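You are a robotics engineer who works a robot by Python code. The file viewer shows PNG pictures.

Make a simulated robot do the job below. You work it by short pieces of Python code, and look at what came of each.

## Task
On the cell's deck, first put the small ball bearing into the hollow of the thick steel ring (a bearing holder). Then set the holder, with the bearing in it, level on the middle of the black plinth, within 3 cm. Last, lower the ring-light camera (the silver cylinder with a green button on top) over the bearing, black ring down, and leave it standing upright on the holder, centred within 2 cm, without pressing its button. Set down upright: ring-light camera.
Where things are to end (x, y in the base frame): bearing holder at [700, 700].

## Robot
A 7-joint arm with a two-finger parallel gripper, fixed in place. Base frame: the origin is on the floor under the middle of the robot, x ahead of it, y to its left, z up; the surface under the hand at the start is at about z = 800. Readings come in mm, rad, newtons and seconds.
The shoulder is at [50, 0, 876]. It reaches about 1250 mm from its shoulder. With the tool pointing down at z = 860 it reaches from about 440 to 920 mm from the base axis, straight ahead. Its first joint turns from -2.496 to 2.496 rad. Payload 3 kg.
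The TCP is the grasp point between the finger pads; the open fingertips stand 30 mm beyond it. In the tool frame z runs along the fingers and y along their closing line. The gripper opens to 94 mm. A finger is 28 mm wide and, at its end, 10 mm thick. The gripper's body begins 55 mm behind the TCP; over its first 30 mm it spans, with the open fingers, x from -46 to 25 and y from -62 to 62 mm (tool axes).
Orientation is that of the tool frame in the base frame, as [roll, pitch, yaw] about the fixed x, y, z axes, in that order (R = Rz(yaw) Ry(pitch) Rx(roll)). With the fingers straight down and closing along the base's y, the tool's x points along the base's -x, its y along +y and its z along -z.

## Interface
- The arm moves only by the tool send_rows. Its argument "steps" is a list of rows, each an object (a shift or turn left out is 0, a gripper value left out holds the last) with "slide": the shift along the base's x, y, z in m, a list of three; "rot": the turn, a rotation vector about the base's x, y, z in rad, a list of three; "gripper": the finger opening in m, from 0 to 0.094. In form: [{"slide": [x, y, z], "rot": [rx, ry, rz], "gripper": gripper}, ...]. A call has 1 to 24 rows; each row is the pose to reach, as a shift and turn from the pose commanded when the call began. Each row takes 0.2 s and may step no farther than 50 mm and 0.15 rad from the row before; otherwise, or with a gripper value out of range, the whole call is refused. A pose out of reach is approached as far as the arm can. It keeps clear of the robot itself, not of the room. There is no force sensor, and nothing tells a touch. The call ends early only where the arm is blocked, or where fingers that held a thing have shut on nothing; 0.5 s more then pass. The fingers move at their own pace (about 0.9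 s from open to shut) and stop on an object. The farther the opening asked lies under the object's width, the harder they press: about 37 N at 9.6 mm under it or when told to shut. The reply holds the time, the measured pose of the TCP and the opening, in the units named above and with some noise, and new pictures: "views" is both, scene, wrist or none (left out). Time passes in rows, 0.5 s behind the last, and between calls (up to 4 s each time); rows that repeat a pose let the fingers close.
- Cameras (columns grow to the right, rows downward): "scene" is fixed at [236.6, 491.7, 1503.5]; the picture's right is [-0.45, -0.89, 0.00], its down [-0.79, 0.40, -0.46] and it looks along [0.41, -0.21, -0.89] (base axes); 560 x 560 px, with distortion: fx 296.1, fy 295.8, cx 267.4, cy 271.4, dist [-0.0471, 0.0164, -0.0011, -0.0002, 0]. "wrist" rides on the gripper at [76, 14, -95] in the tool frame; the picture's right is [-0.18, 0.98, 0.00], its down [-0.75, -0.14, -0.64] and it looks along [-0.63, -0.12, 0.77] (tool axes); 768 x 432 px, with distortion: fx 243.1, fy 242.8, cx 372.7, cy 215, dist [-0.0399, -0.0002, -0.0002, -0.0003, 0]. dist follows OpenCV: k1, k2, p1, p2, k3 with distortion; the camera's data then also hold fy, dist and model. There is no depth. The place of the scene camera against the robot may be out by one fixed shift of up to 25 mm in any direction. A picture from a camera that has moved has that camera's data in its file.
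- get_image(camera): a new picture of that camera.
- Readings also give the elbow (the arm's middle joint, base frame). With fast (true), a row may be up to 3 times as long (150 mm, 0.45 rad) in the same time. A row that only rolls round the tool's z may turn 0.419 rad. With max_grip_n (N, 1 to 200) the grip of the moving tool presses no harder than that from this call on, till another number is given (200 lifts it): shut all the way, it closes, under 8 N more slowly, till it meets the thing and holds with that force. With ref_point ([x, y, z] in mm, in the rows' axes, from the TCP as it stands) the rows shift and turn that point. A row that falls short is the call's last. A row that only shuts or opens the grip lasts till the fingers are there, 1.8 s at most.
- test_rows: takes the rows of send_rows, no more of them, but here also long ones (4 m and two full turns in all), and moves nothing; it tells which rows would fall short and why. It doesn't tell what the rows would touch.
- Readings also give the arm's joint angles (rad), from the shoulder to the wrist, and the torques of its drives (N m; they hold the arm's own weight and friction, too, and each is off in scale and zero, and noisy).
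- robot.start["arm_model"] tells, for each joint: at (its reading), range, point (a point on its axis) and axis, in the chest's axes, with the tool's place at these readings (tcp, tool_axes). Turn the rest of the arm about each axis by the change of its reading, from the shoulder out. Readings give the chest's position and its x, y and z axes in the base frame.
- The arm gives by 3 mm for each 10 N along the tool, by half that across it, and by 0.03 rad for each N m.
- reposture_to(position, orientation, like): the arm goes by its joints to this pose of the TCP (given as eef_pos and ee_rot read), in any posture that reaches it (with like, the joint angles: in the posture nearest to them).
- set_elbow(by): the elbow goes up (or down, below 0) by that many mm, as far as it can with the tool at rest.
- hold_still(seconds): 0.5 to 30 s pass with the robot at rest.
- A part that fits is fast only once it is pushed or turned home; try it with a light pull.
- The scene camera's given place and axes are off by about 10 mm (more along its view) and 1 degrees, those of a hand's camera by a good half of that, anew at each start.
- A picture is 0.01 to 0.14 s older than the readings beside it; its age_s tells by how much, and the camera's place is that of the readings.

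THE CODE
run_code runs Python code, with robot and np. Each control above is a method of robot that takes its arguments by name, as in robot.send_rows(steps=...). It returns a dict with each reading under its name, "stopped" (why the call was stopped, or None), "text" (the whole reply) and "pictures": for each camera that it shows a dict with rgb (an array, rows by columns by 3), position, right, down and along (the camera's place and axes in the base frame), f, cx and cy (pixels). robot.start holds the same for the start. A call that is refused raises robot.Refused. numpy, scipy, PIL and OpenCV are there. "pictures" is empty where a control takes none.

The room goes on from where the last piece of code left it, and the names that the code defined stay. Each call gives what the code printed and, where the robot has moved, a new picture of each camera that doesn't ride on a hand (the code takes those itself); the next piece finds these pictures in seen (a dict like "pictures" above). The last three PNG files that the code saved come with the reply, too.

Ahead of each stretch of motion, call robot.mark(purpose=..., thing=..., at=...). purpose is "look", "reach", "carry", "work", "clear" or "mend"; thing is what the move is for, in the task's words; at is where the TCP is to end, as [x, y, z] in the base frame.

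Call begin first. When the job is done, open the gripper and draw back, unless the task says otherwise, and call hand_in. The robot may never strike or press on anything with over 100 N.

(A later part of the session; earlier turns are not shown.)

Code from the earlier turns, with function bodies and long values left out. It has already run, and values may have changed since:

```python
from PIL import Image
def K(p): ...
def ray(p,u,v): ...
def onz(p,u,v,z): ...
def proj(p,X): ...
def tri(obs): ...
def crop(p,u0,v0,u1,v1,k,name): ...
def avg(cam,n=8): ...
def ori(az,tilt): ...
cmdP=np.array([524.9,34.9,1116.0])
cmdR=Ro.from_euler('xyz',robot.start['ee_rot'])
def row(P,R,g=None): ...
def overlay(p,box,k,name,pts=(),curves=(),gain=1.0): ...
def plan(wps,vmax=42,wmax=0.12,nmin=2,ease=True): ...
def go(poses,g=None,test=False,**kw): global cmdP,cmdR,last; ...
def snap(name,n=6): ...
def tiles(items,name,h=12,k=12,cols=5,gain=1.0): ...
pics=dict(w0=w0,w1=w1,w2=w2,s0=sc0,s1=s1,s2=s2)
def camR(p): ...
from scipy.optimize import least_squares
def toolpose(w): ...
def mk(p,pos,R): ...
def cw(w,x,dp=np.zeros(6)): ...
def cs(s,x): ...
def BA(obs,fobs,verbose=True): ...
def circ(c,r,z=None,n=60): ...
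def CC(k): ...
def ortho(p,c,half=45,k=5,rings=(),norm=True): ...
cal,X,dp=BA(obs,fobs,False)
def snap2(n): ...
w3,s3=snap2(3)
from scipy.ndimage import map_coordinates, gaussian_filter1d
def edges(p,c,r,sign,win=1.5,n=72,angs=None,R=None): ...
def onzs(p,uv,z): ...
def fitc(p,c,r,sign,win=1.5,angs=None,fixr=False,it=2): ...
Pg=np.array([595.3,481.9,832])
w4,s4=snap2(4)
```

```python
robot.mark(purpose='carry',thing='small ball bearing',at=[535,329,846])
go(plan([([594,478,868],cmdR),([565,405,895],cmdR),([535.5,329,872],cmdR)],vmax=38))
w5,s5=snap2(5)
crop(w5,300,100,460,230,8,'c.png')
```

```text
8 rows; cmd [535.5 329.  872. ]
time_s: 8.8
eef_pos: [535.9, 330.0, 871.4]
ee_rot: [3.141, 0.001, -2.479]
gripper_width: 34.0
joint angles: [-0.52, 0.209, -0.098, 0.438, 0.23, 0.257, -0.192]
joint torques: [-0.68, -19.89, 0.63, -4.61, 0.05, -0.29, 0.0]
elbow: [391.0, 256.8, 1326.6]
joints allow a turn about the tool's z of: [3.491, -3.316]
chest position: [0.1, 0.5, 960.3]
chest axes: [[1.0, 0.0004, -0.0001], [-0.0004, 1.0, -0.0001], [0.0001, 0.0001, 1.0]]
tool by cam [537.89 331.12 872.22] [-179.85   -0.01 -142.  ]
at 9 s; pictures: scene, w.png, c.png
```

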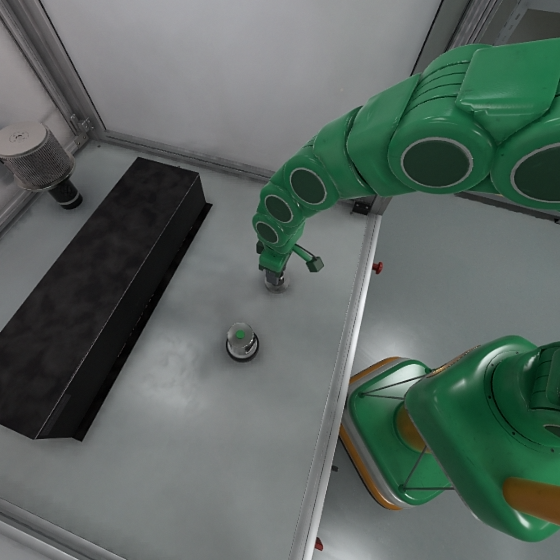

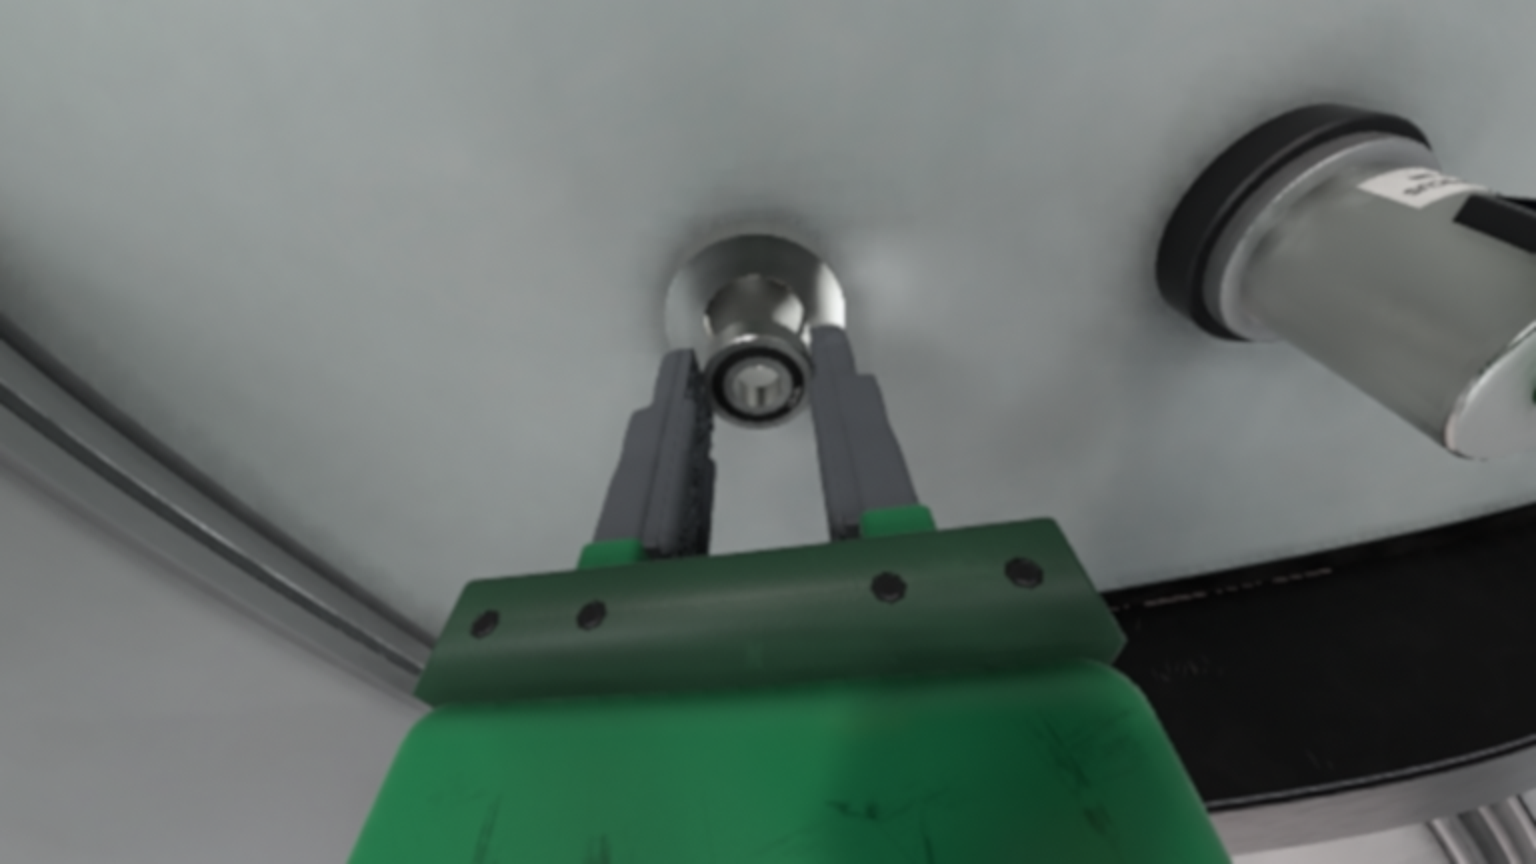

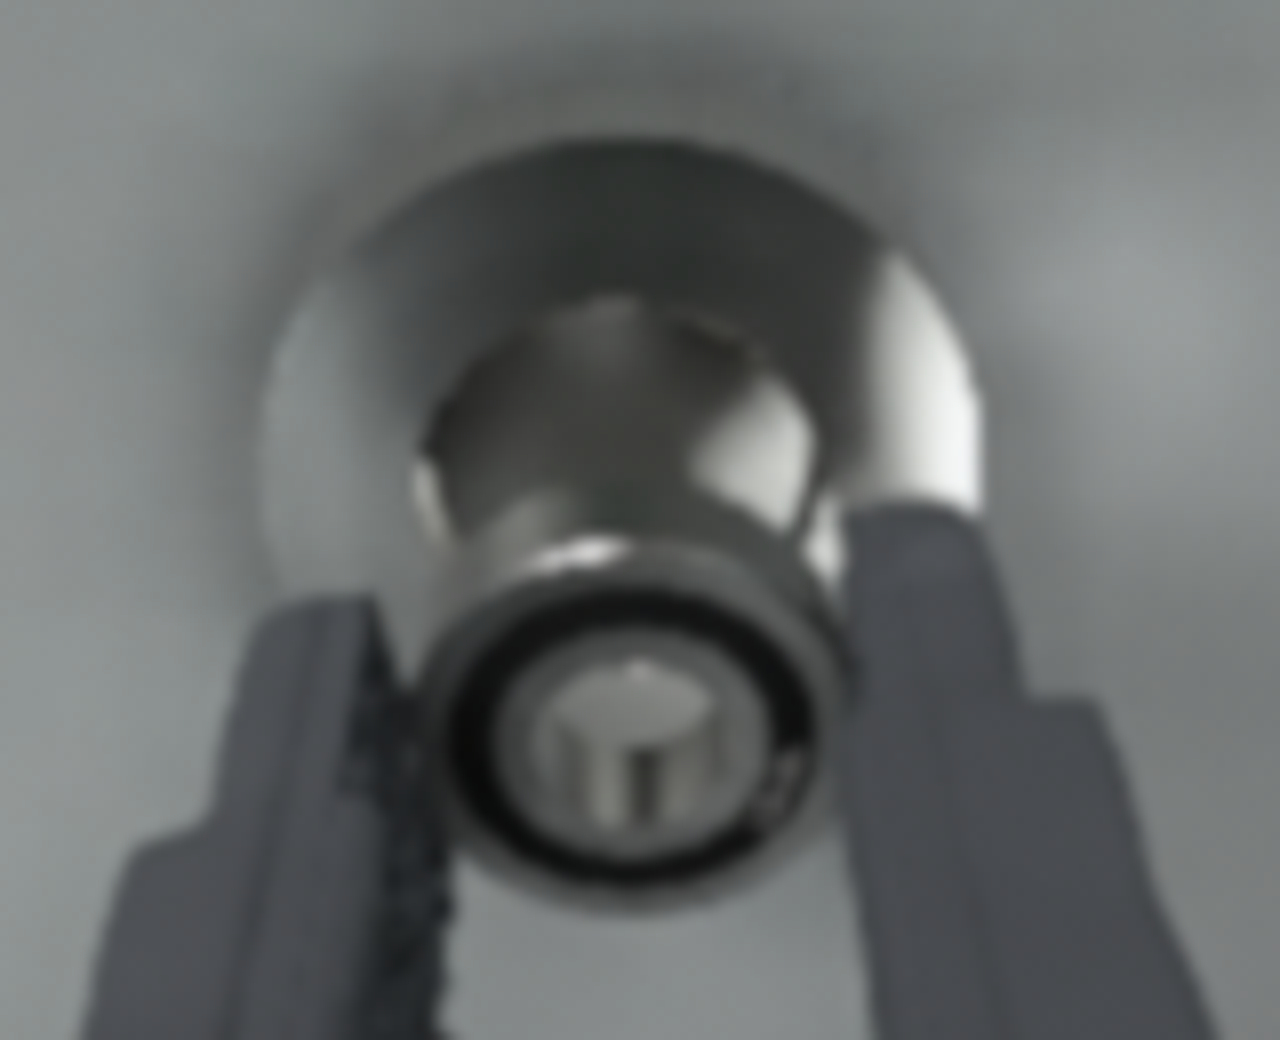

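```python
def inhand(k,zt=23.1):
    p=CC(k);P,R=toolpose(pics[k]);c=onz(p,378.4,192.5,P[2]-zt)
    a=fitc(p,c,10.6,-1);b=fitc(p,c,14.1,1);return (a[0]+b[0])/2,a[1],b[1]
print(inhand('w4'),inhand('w5'))
near=np.arange(218-85,218+85,4)
for z in(811,813,815,817):
    print(z,'w5',fitc(CC('w5'),onz(CC('w5'),376.8,158.5,z),32.7,0,2,angs=near,it=3))
    print(z,'w1',fitc(CC('w1'),onz(CC('w1'),414.5,103,z),32.7,-1,2.5,it=3))
    print(z,'w0',fitc(CC('w0'),onz(CC('w0'),579,55.7,z),32.7,-1,3,it=3))
    print(z,'s0',fitc(CC('s0'),onz(CC('s0'),276.6,279.4,z),32.7,-1,3,it=3))
c=fitc(CC('w5'),onz(CC('w5'),376.8,158.5,814),32.7,0,2,angs=near,it=3)
Image.fromarray(ortho(CC('w5'),c[0],50,10,[(c[1],0),(18,0),(c[1],-15)])).save('a.png')
```

```text
(array([593.53, 482.13, 810.04]), 10.63, 14.08) (array([537.76, 330.72, 849.12]), 10.63, 14.1)
811 w5 (array([537.49, 329.62, 811.  ]), 32.97, 0.07, 43)
811 w1 (array([535.68, 330.22, 811.  ]), 32.48, 0.17, 72)
811 w0 (array([535.62, 330.11, 811.  ]), 32.32, 0.1, 72)
811 s0 (array([535.12, 328.94, 811.  ]), 32.1, 0.32, 72)
813 w5 (array([531.42, 324.96, 813.  ]), 30.05, 0.95, 40)
813 w1 (array([535.24, 329.77, 813.  ]), 32.25, 0.16, 72)
813 w0 (array([535.14, 328.71, 813.  ]), 32.16, 0.1, 72)
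813 s0 (array([534.28, 329.48, 813.  ]), 32.01, 0.33, 72)
815 w5 (array([526.81, 322.58, 815.  ]), 29.09, 0.39, 43)
815 w1 (array([534.8 , 329.33, 815.  ]), 32.03, 0.14, 72)
815 w0 (array([534.67, 327.33, 815.  ]), 32.0, 0.1, 72)
815 s0 (array([533.44, 330.  , 815.  ]), 31.9, 0.32, 72)
817 w5 (array([525.67, 321.87, 817.  ]), 28.57, 0.4, 43)
817 w1 (array([534.36, 328.88, 817.  ]), 31.8, 0.14, 72)
817 w0 (array([534.21, 325.95, 817.  ]), 31.84, 0.11, 72)
817 s0 (array([532.61, 330.54, 817.  ]), 31.81, 0.32, 72)
at 9 s; pictures: a.png
```

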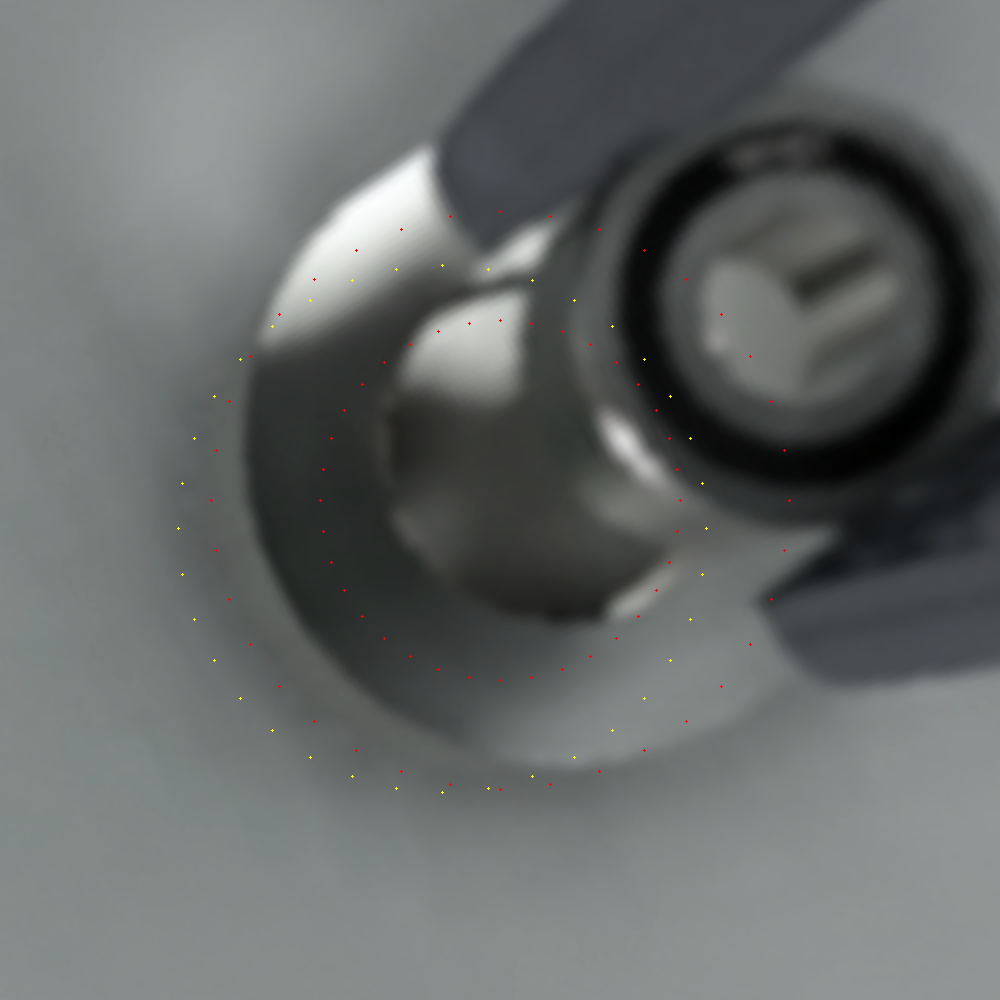

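```python
H={}
H['w5']=fitc(CC('w5'),[535.5,328.4,815.5],32.05,0,1.5,angs=np.arange(218-95,218+100,4))
for k in('w0','w1','s0'):H[k]=fitc(CC(k),[534.7,328.5,815.5],32,-1,2.5,it=3)
print(H)
Image.fromarray(np.vstack([np.hstack([ortho(CC(k),H[k][0],36,9,[(32,0),(17.5,0)]) for k in ks]) for ks in(('w0','w1'),('w5','s0'))])).save('b.png')
b=inhand('w5')[0]
Image.fromarray(np.hstack([ortho(CC('w5'),b,25,10,[(17,0),(17,-11)]),ortho(CC('w3'),[593.27,482.96,810],25,10,[(17,0),(17,-11)]),ortho(CC('w2'),[591.85,483.82,810],25,10,[(17,0),(17,-11)])])).save('a.png')
```

```text
{'w5': (array([535.33, 328.44, 815.5 ]), 31.97, 0.07, 49), 'w0': (array([534.55, 327.  , 815.5 ]), 31.96, 0.09, 72), 'w1': (array([534.7 , 329.22, 815.5 ]), 31.97, 0.16, 72), 's0': (array([533.19, 330.14, 815.5 ]), 31.87, 0.31, 72)}
at 9 s; pictures: b.png, a.png
```

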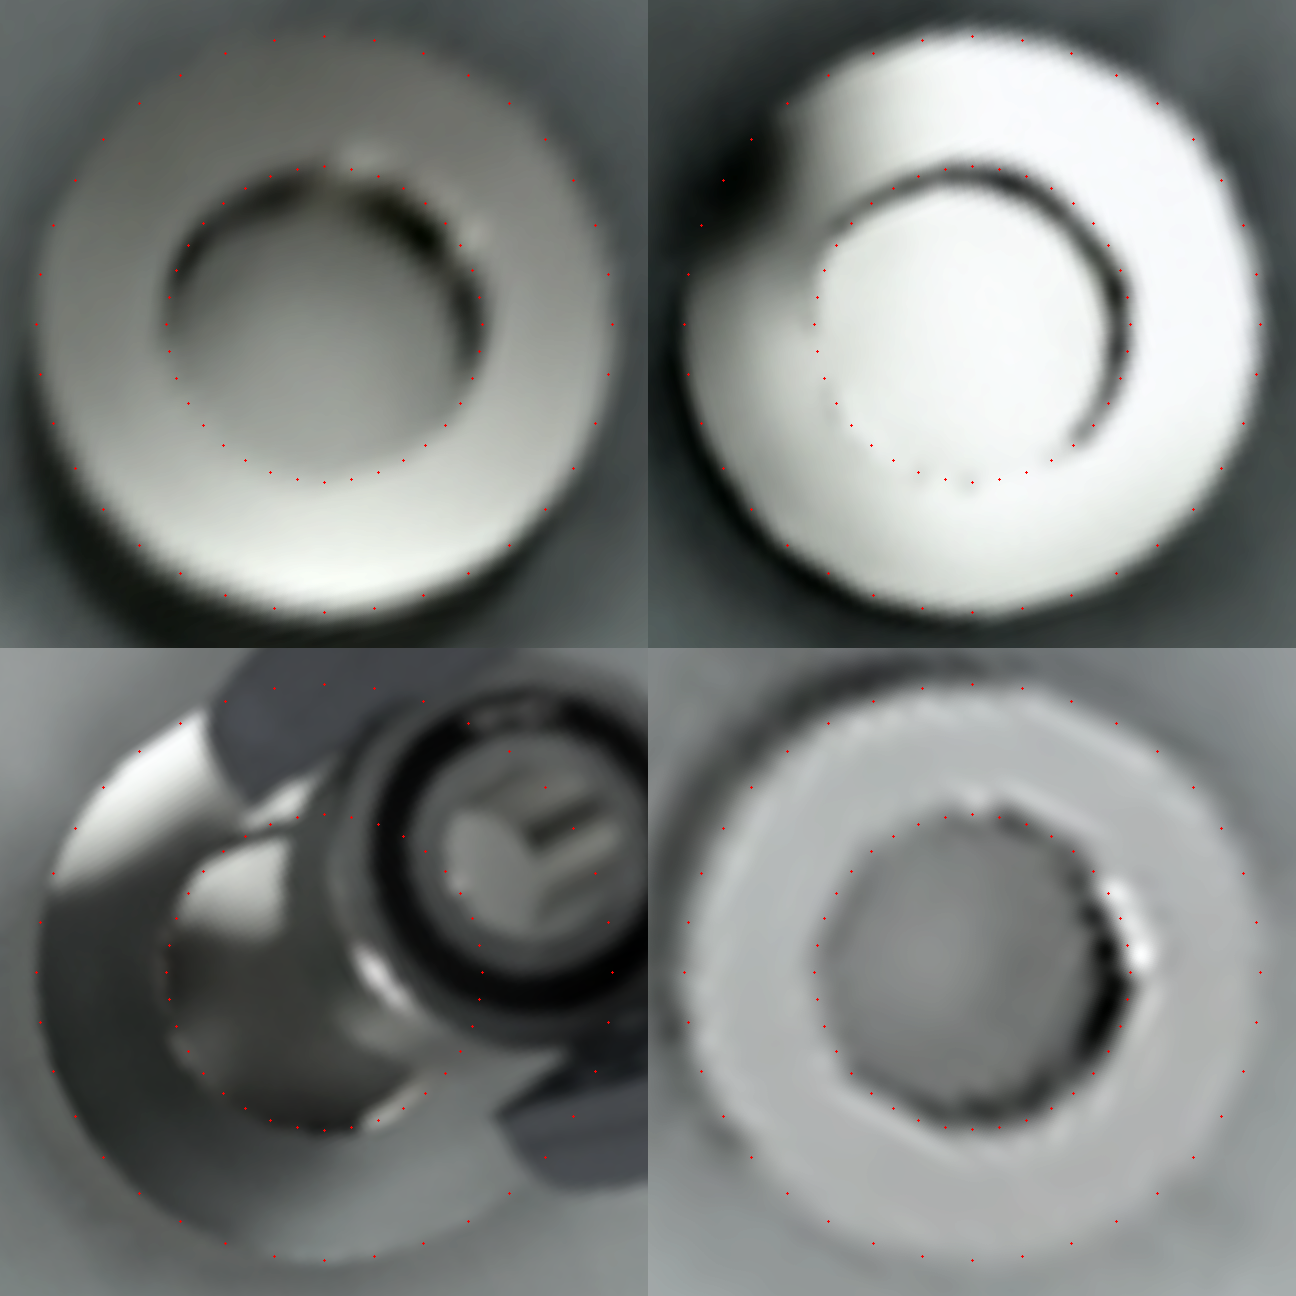

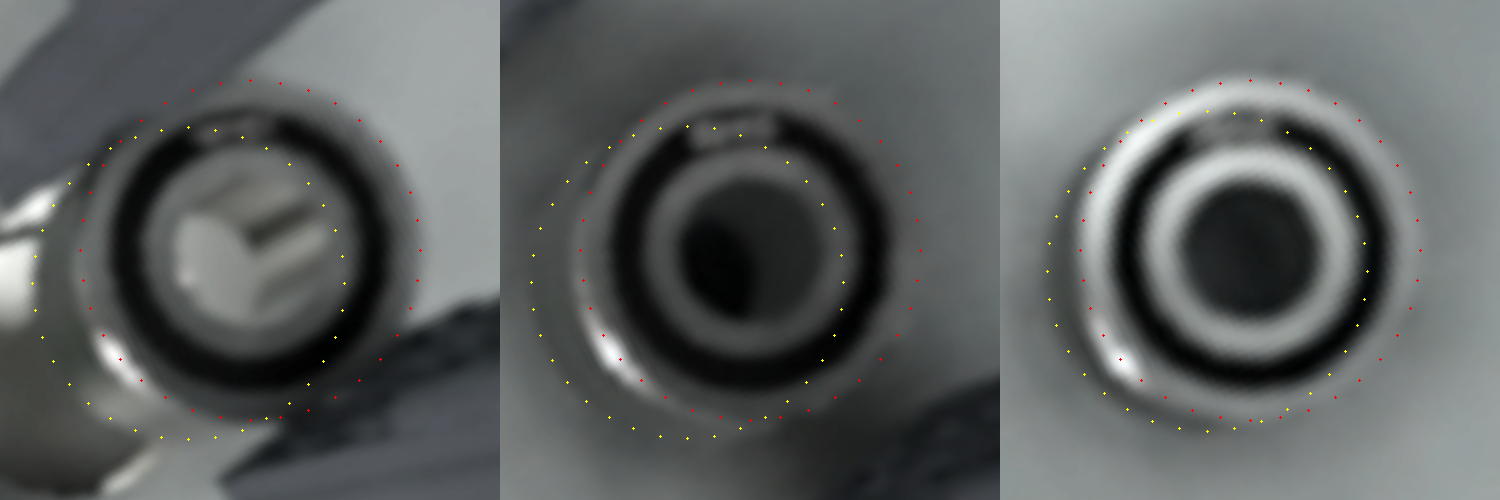

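```python
robot.mark(purpose='carry',thing='small ball bearing',at=[533,327,846])
go(plan([([533.3,326.8,852],cmdR)],vmax=15))
w6,s6=snap2(6)
def hol(k,c0=(535.3,328.4),z=815.5,span=72): 
    a=np.arange(218-span,218+span+1,3)
    return fitc(CC(k),[c0[0],c0[1],z],32,0,2,angs=a,fixr=True,it=3),fitc(CC(k),[c0[0],c0[1],z],32,0,2,angs=a,it=3)
print(inhand('w6'),hol('w6'))
crop(w6,300,110,460,240,8,'c.png')
Image.fromarray(ortho(CC('w6'),hol('w6')[0][0],45,10,[(32,0),(17.5,0),(32,-16)])).save('a.png')
```

```text
3 rows; cmd [533.3 326.8 852. ]
time_s: 9.8
eef_pos: [534.9, 328.3, 850.5]
ee_rot: [3.141, 0.0, -2.479]
gripper_width: 34.0
joint angles: [-0.524, 0.218, -0.094, 0.445, 0.23, 0.239, -0.197]
joint torques: [-0.91, -20.03, 1.27, -4.97, -0.09, -0.19, -0.09]
elbow: [396.2, 257.2, 1314.2]
joints allow a turn about the tool's z of: [3.491, -3.316]
chest position: [0.1, 0.5, 960.3]
chest axes: [[1.0, 0.0004, -0.0001], [-0.0004, 1.0, -0.0001], [0.0001, 0.0001, 1.0]]
tool by cam [535.18 329.67 851.49] [-179.9    -0.1  -142.09]
(array([535.02, 329.26, 828.39]), 10.61, 14.1) ((array([534.74, 330.29, 815.5 ]), 32.0, 0.14, 49), (array([534.34, 329.99, 815.5 ]), 31.58, 0.08, 49))
at 10 s; pictures: scene, w.png, c.png, a.png
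```

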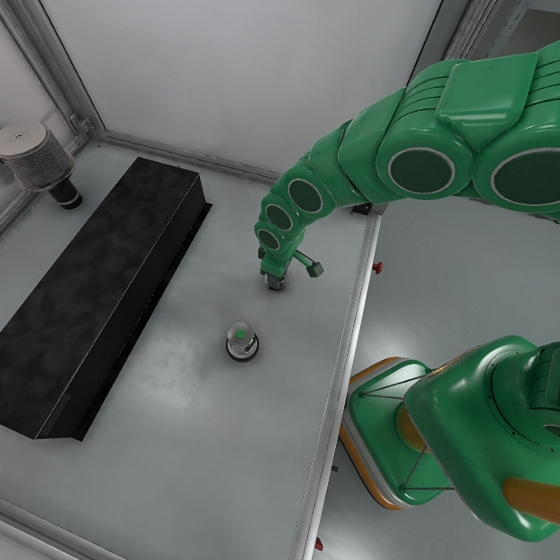

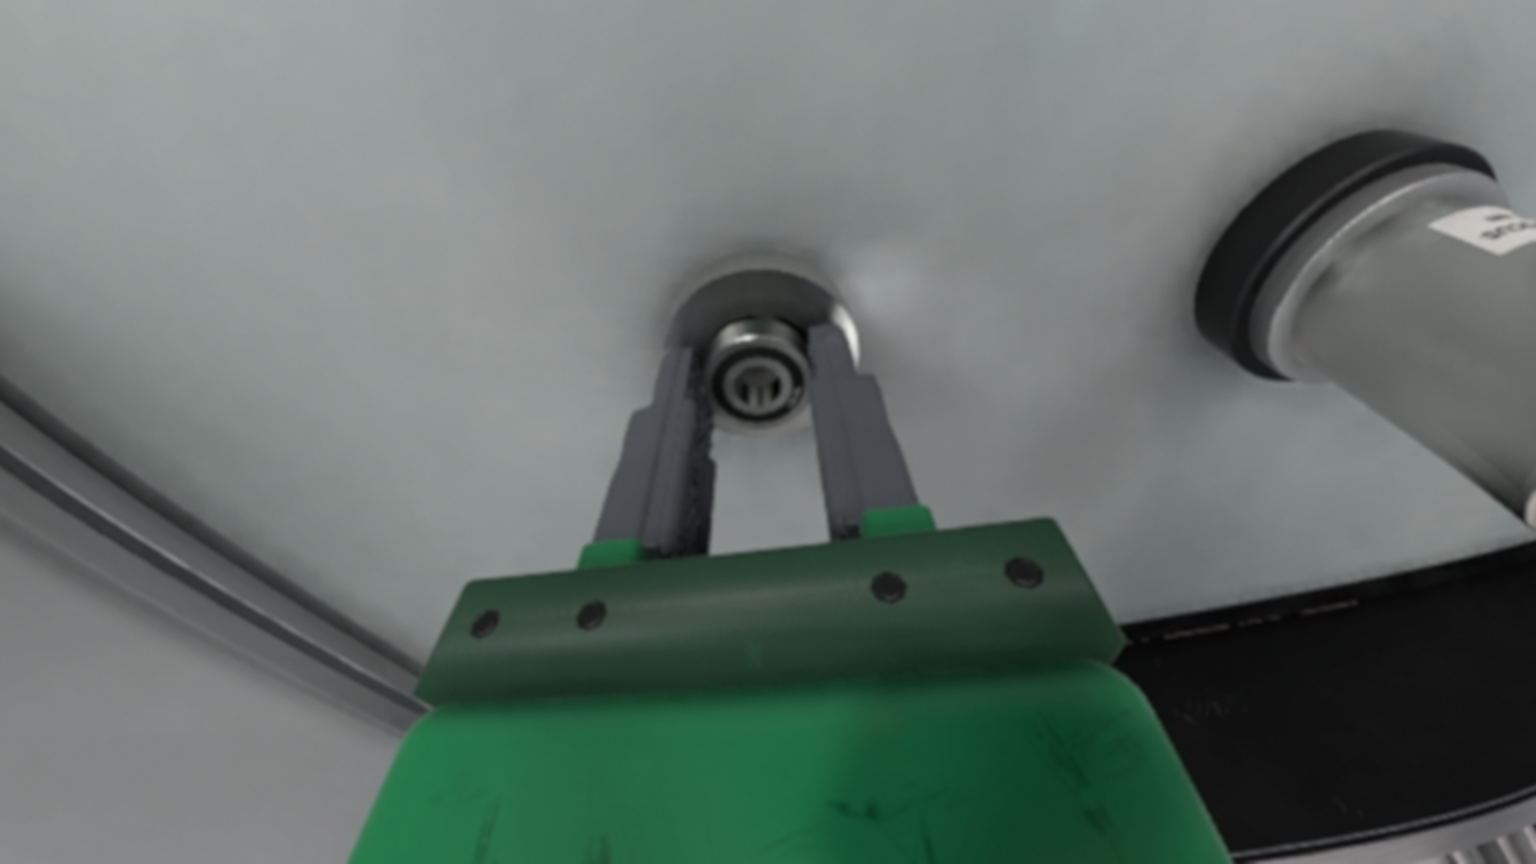

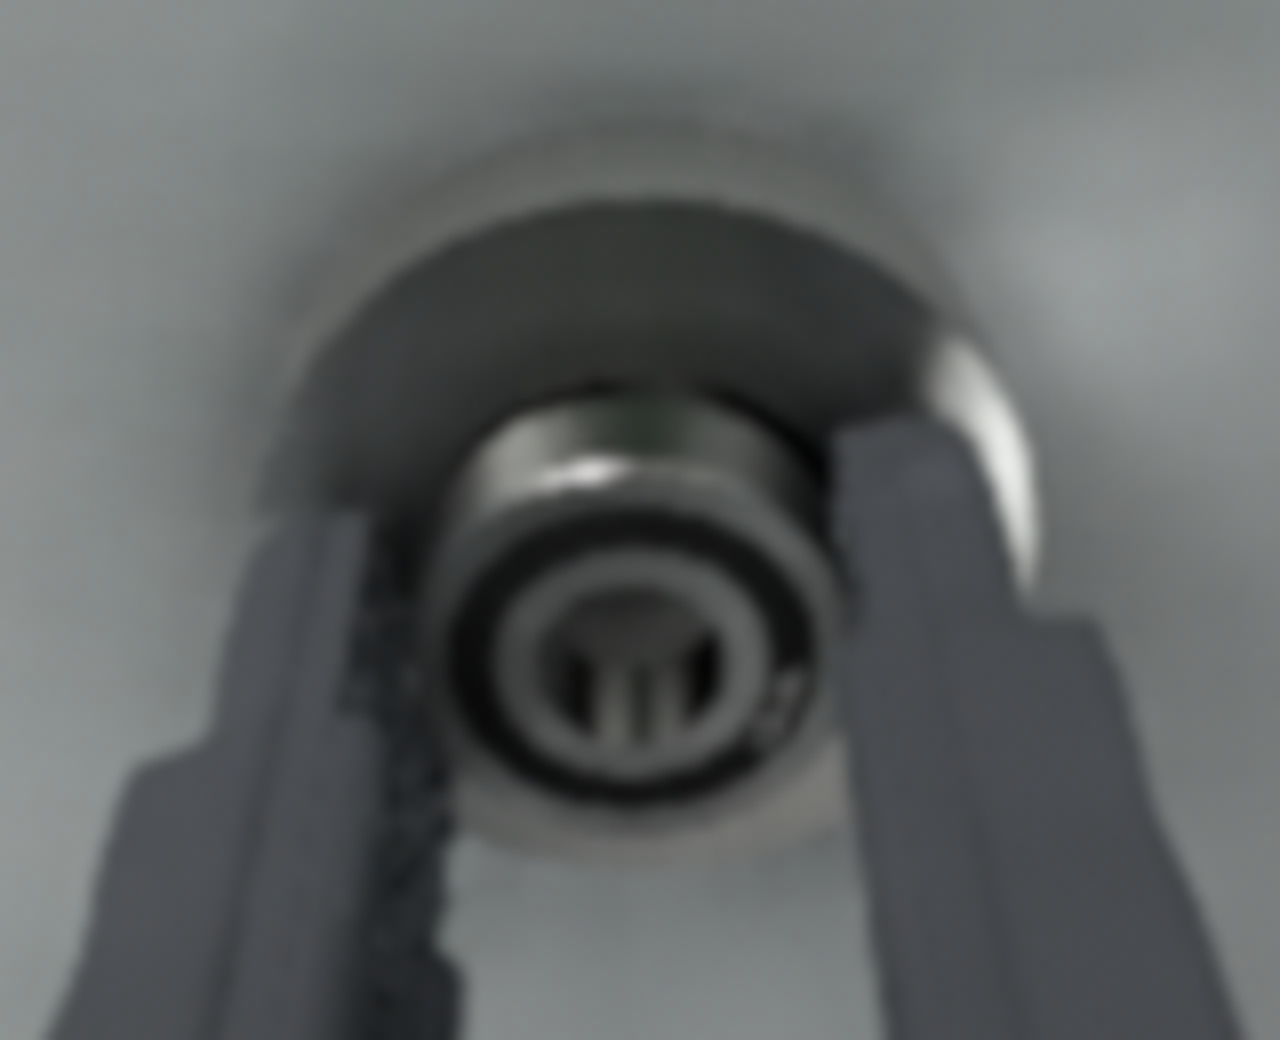

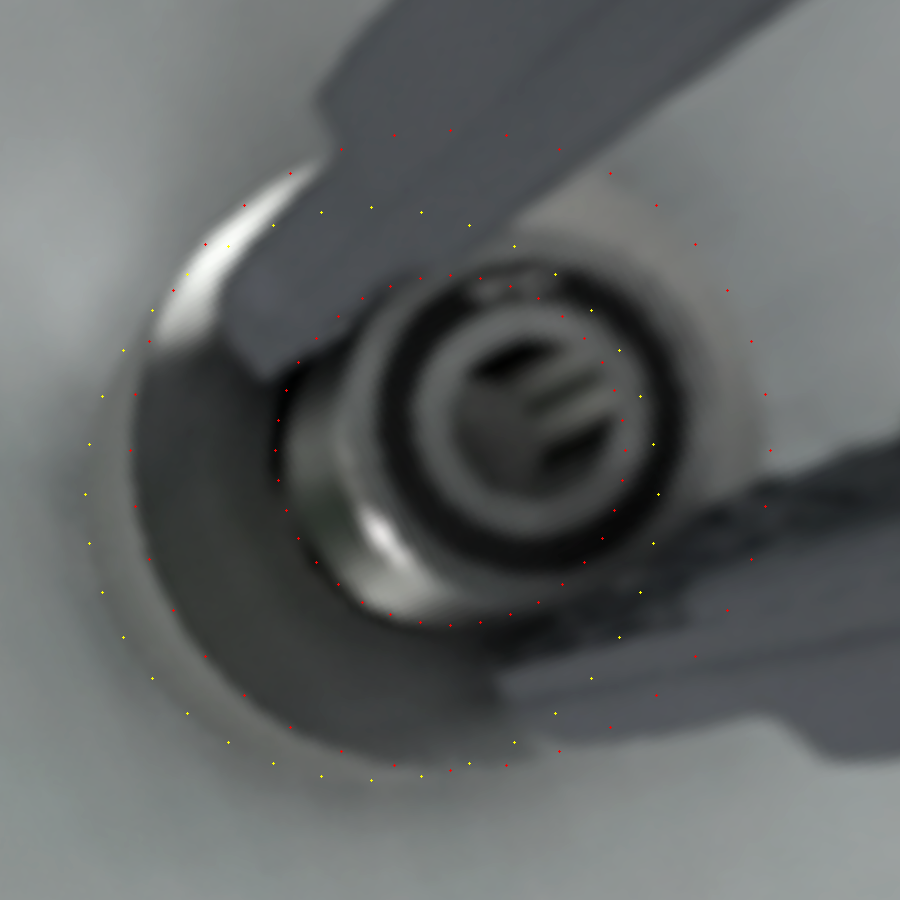

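```python
robot.mark(purpose='carry',thing='small ball bearing',at=[533,328,846])
go([(cmdP+d,cmdR) for d in([-.5,1,-.7],[-.5,1,-3],[-.5,1,-5.6])])
w7,s7=snap2(7)
print(inhand('w7'),hol('w7',(534.7,330)))
crop(w7,300,110,460,240,8,'c.png')
```

```text
3 rows; cmd [532.8 327.8 846.4]
time_s: 10.6
eef_pos: [532.8, 328.2, 848.0]
ee_rot: [3.139, 0.0, -2.479]
gripper_width: 34.0
joint angles: [-0.527, 0.22, -0.094, 0.445, 0.23, 0.236, -0.195]
joint torques: [-2.14, -6.64, 0.65, 1.98, 0.19, 0.01, -0.05]
elbow: [399.0, 256.5, 1310.5]
joints allow a turn about the tool's z of: [3.491, -3.316]
chest position: [-0.0, 0.4, 960.3]
chest axes: [[1.0, 0.0004, 0.0], [-0.0004, 1.0, 0.0], [0.0, 0.0, 1.0]]
tool by cam [534.31 330.07 848.52] [-179.95   -0.21 -141.98]
(array([534.11, 329.65, 825.42]), 10.62, 14.09) ((array([535.58, 329.51, 815.5 ]), 32.0, 0.14, 49), (array([533.67, 328.39, 815.5 ]), 30.04, 0.15, 49))
at 11 s; pictures: scene, w.png, c.png
```

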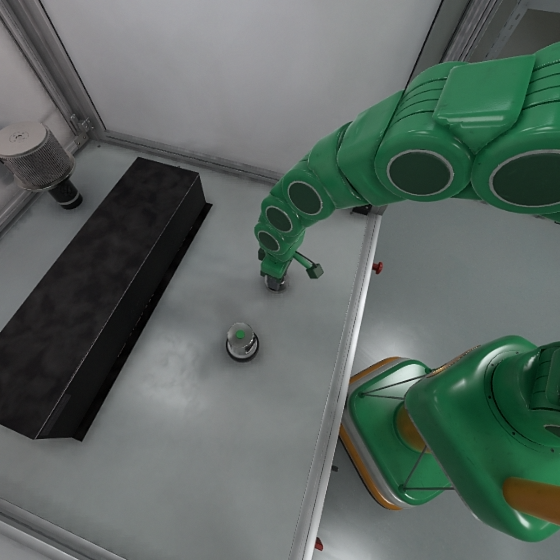

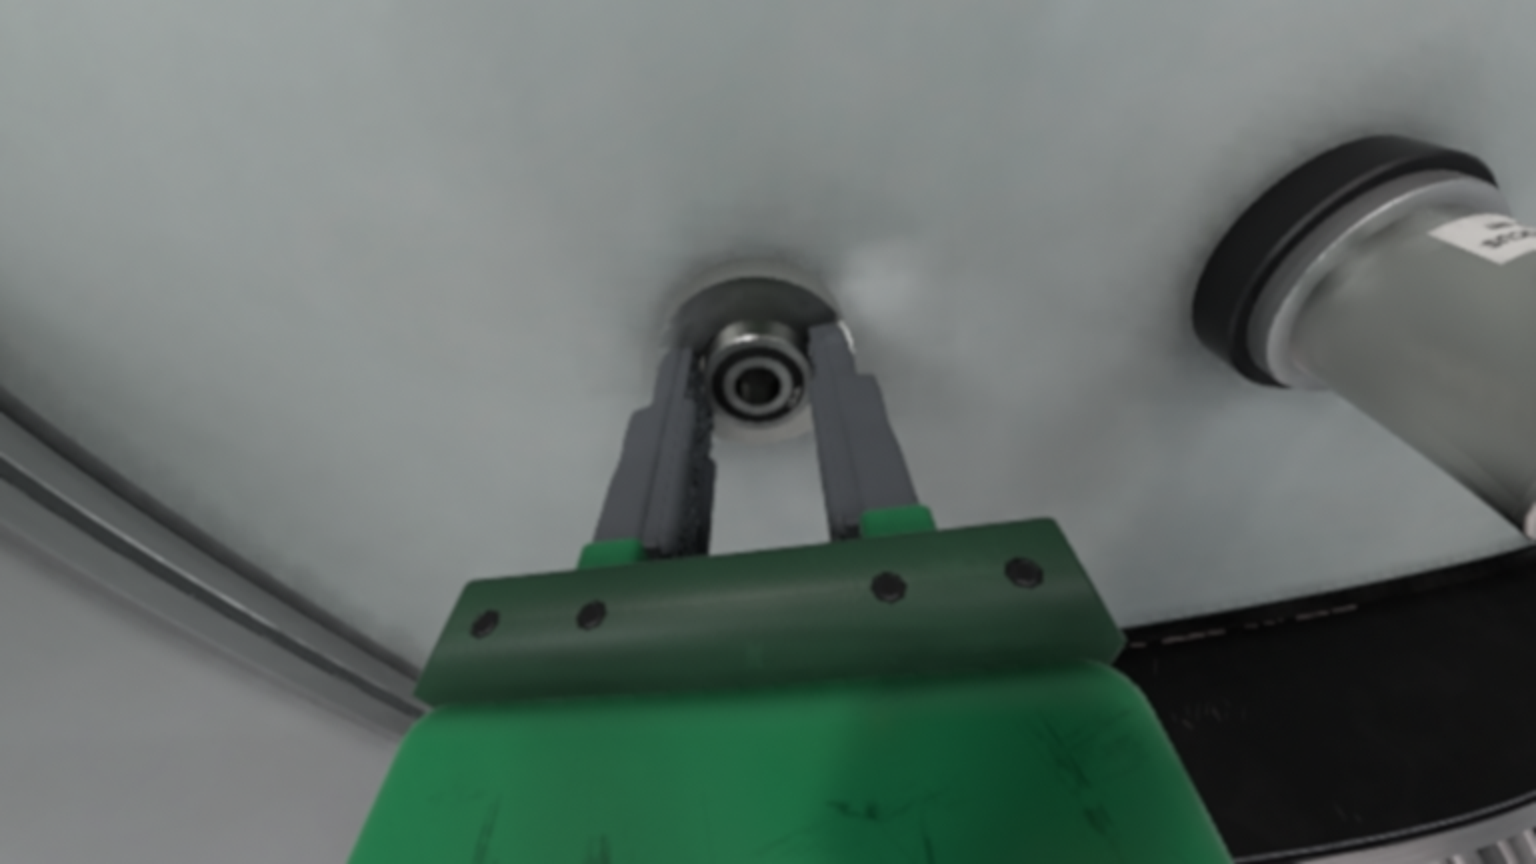

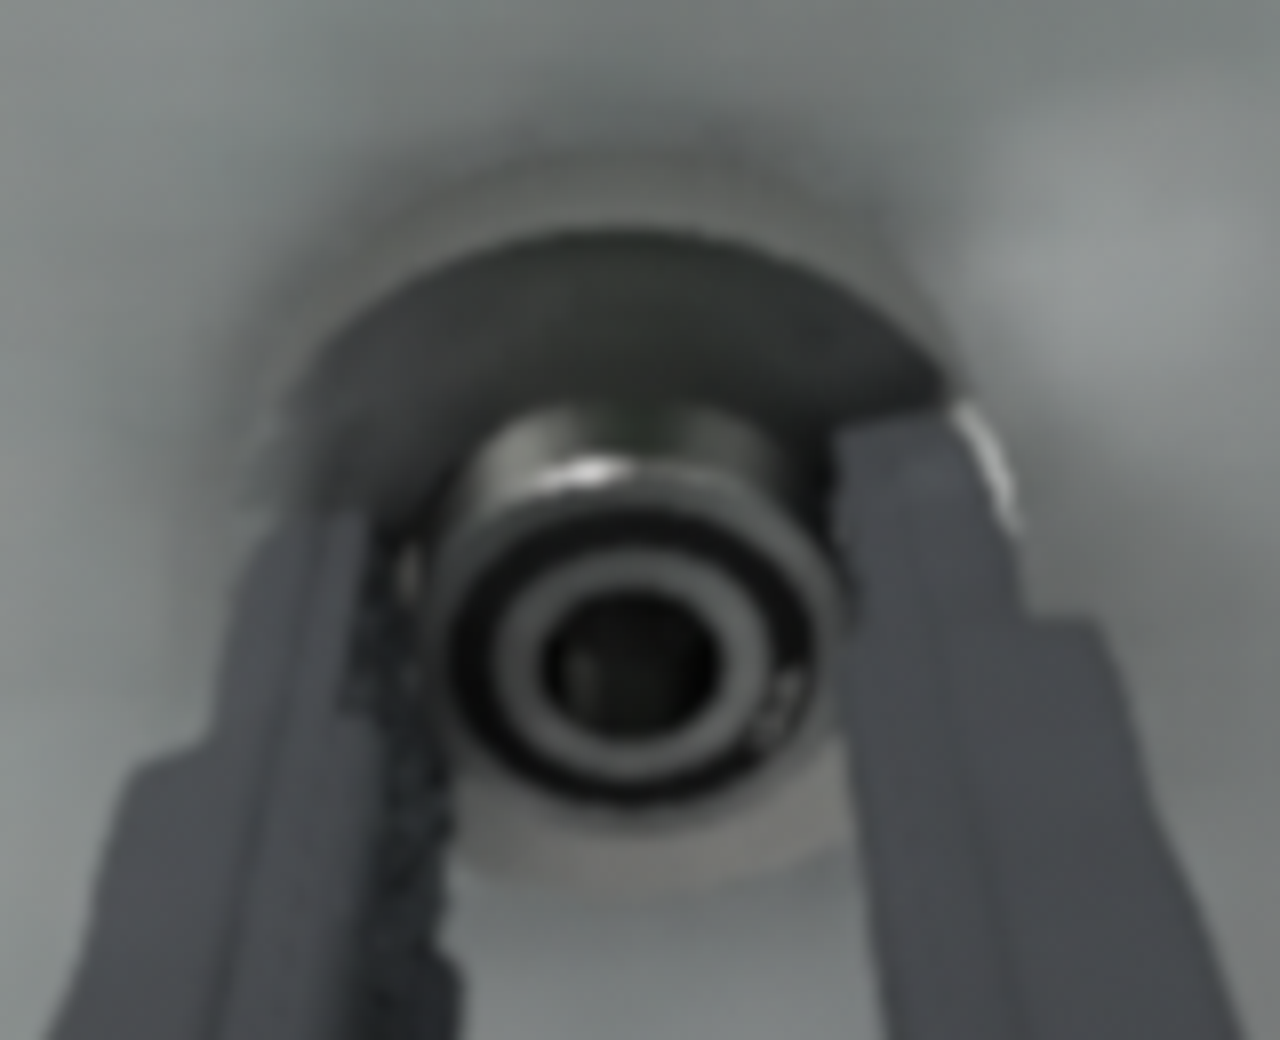

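```python
er=np.array([np.cos(np.radians(38)),np.sin(np.radians(38)),0]);et=np.array([-er[1],er[0],0])
def hol2(k,c0,z,span=50):
    p=CC(k);c=np.array([c0[0],c0[1],z]);r=31.8
    for _ in range(3):
        E=np.vstack([edges(p,c,r,1,1.5,angs=np.arange(218-span+12,218+span,3)),edges(p,c,r,0,1.5,angs=np.arange(5,62,2))])
        Q=onzs(p,E,z);s=least_squares(lambda x:np.hypot(Q[:,0]-x[0],Q[:,1]-x[1])-x[2],[c[0],c[1],r],loss='soft_l1',f_scale=.15);c[:2]=s.x[:2];r=s.x[2]
    return c,r,np.median(np.abs(s.fun))
for k in('w6','w7'):
    for z in(814.5,815.5):
        c,r,e=hol2(k,(535,329.8),z);d=c-inhand(k)[0];print(k,c,round(r,2),round(e,2),'radial',round(d@er,2),'side',round(d@et,2))
Image.fromarray(np.hstack([ortho(CC(k),hol2(k,(535,329.8),815)[0],38,10,[(31.8,0),(17.8,0)]) for k in('w6','w7')])).save('a.png')
im=np.hstack([pics[k]['f32'][140:225,335:425] for k in('w6','w7')]);crop((np.clip(im/130,0,1)**.7*255).astype(np.uint8),0,0,180,85,9,'b.png')
```

```text
w6 [535.09 330.18 814.5 ] 31.89 0.1 radial 0.62 side 0.68
w6 [534.53 329.89 815.5 ] 31.66 0.1 radial 0.0 side 0.8
w7 [535.53 329.46 814.5 ] 31.64 0.1 radial 1.0 side -1.03
w7 [534.97 329.16 815.5 ] 31.4 0.1 radial 0.37 side -0.91
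at 11 s; pictures: a.png, b.png
```

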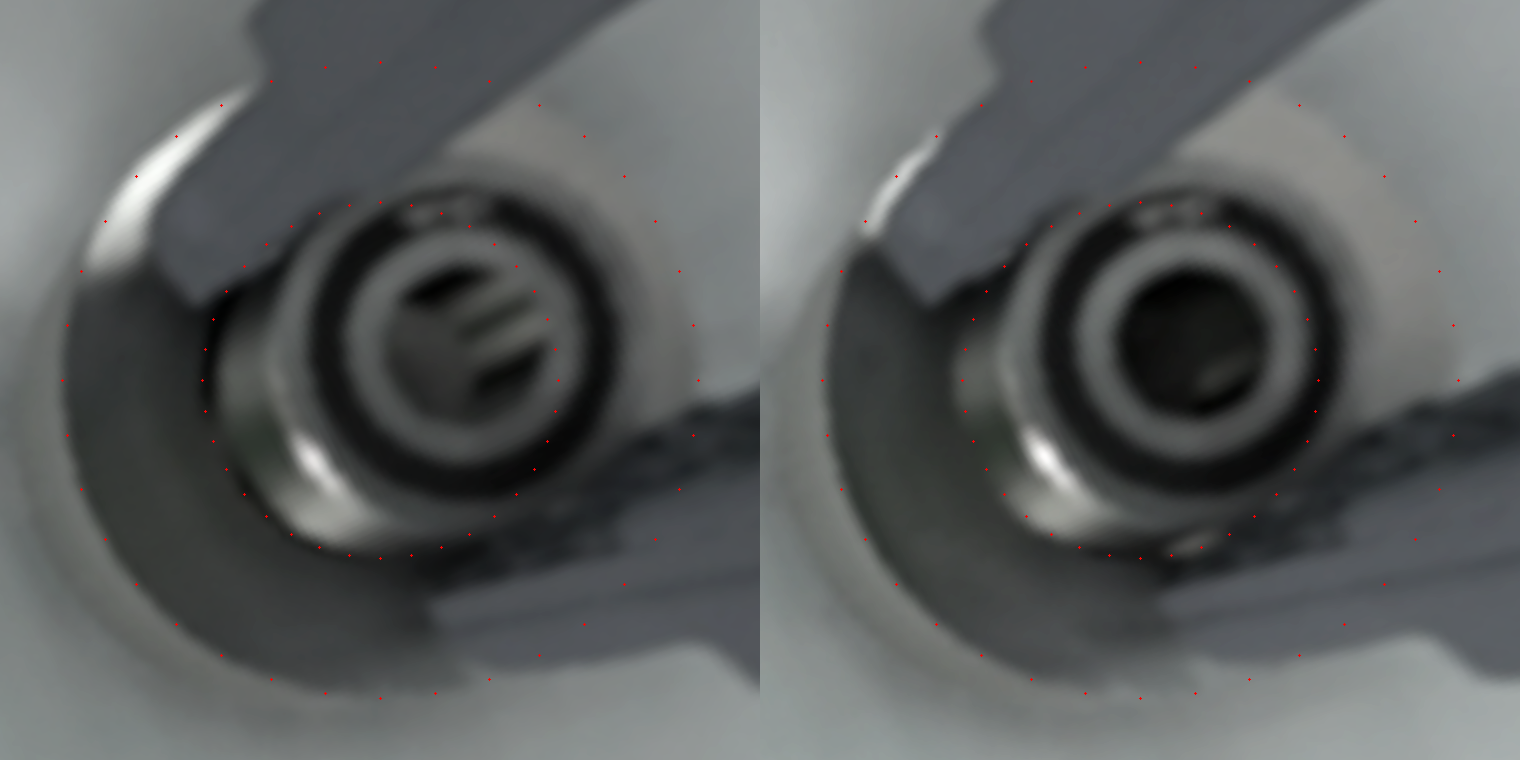

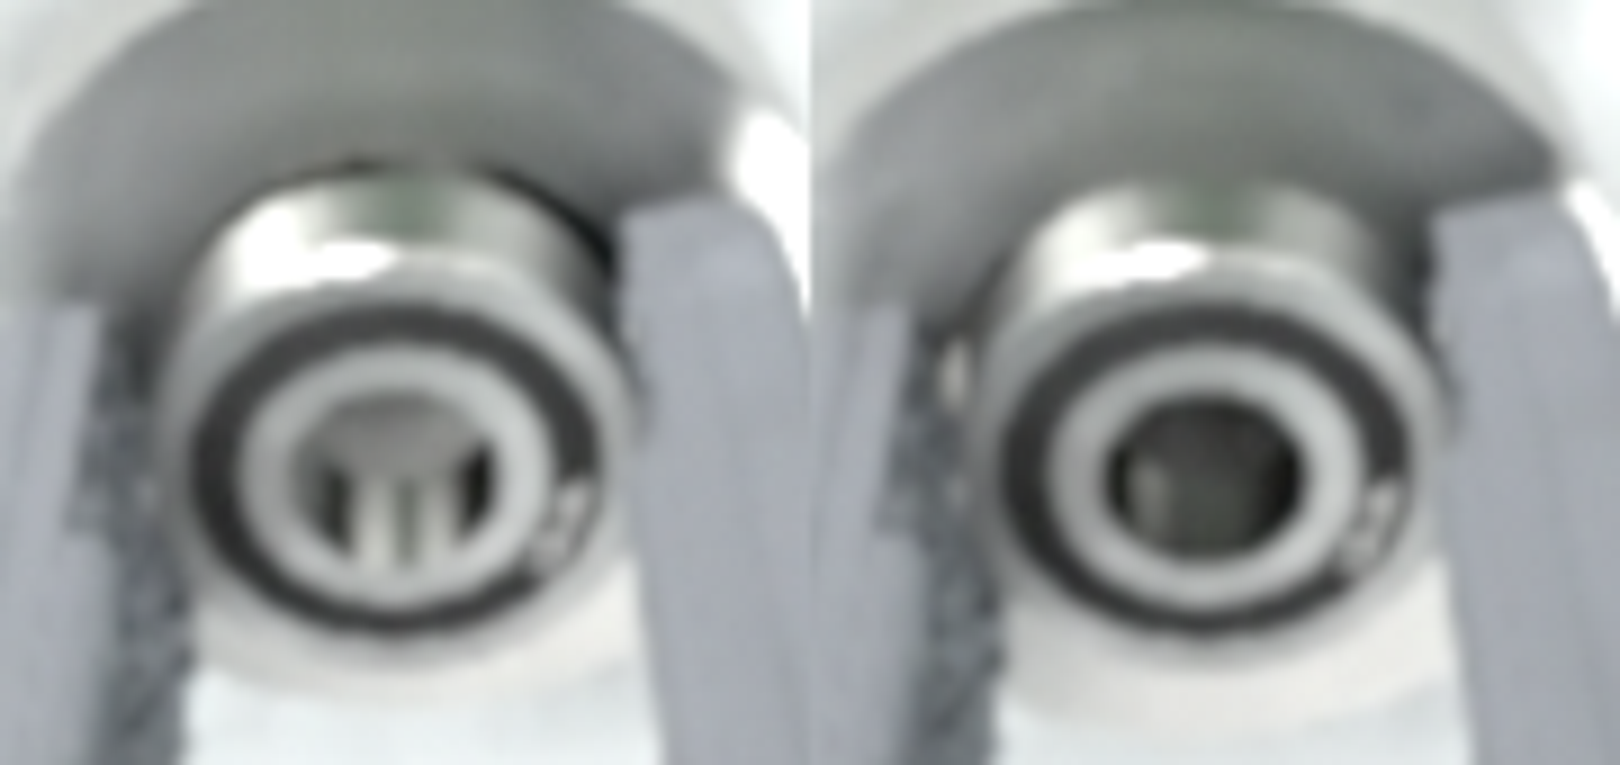

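```python
robot.mark(purpose='carry',thing='small ball bearing',at=[534,328,846])
go([(cmdP+d,cmdR) for d in([.6,-.1,2.4],[1.4,-.2,2.4],[1.4,-.2,1.2],[1.4,-.2,0])])
w8,s8=snap2(8)
def rep(k,z=814.3):
    c,r,e=hol2(k,(535,329.8),z);b=inhand(k);d=c-b[0];print(k,b,c,round(r,2),round(e,2),'radial',round(d@er,2),'side',round(d@et,2))
rep('w8')
im=np.hstack([pics[k]['f32'][130:235,325:435] for k in('w7','w8')]);crop((np.clip(im/150,0,1)**.7*255).astype(np.uint8),0,0,220,105,7,'b.png')
```

```text
4 rows; cmd [534.2 327.6 846.4]
time_s: 11.5
eef_pos: [531.8, 326.9, 848.8]
ee_rot: [3.139, 0.0, -2.479]
gripper_width: 34.0
joint angles: [-0.525, 0.22, -0.094, 0.445, 0.23, 0.237, -0.195]
joint torques: [-0.94, -13.11, 0.91, -1.38, 0.0, 0.03, -0.12]
elbow: [398.7, 260.2, 1310.3]
joints allow a turn about the tool's z of: [3.491, -3.316]
chest position: [-0.0, 0.4, 960.3]
chest axes: [[1.0, 0.0004, 0.0], [-0.0004, 1.0, 0.0], [0.0, 0.0, 1.0]]
tool by cam [533.72 329.31 848.05] [ 179.97   -0.18 -142.06]
w8 (array([533.53, 328.94, 824.95]), 10.61, 14.09) [533.93 329.06 814.3 ] 31.71 0.1 radial 0.39 side -0.16
at 12 s; pictures: scene, w.png, b.png
```

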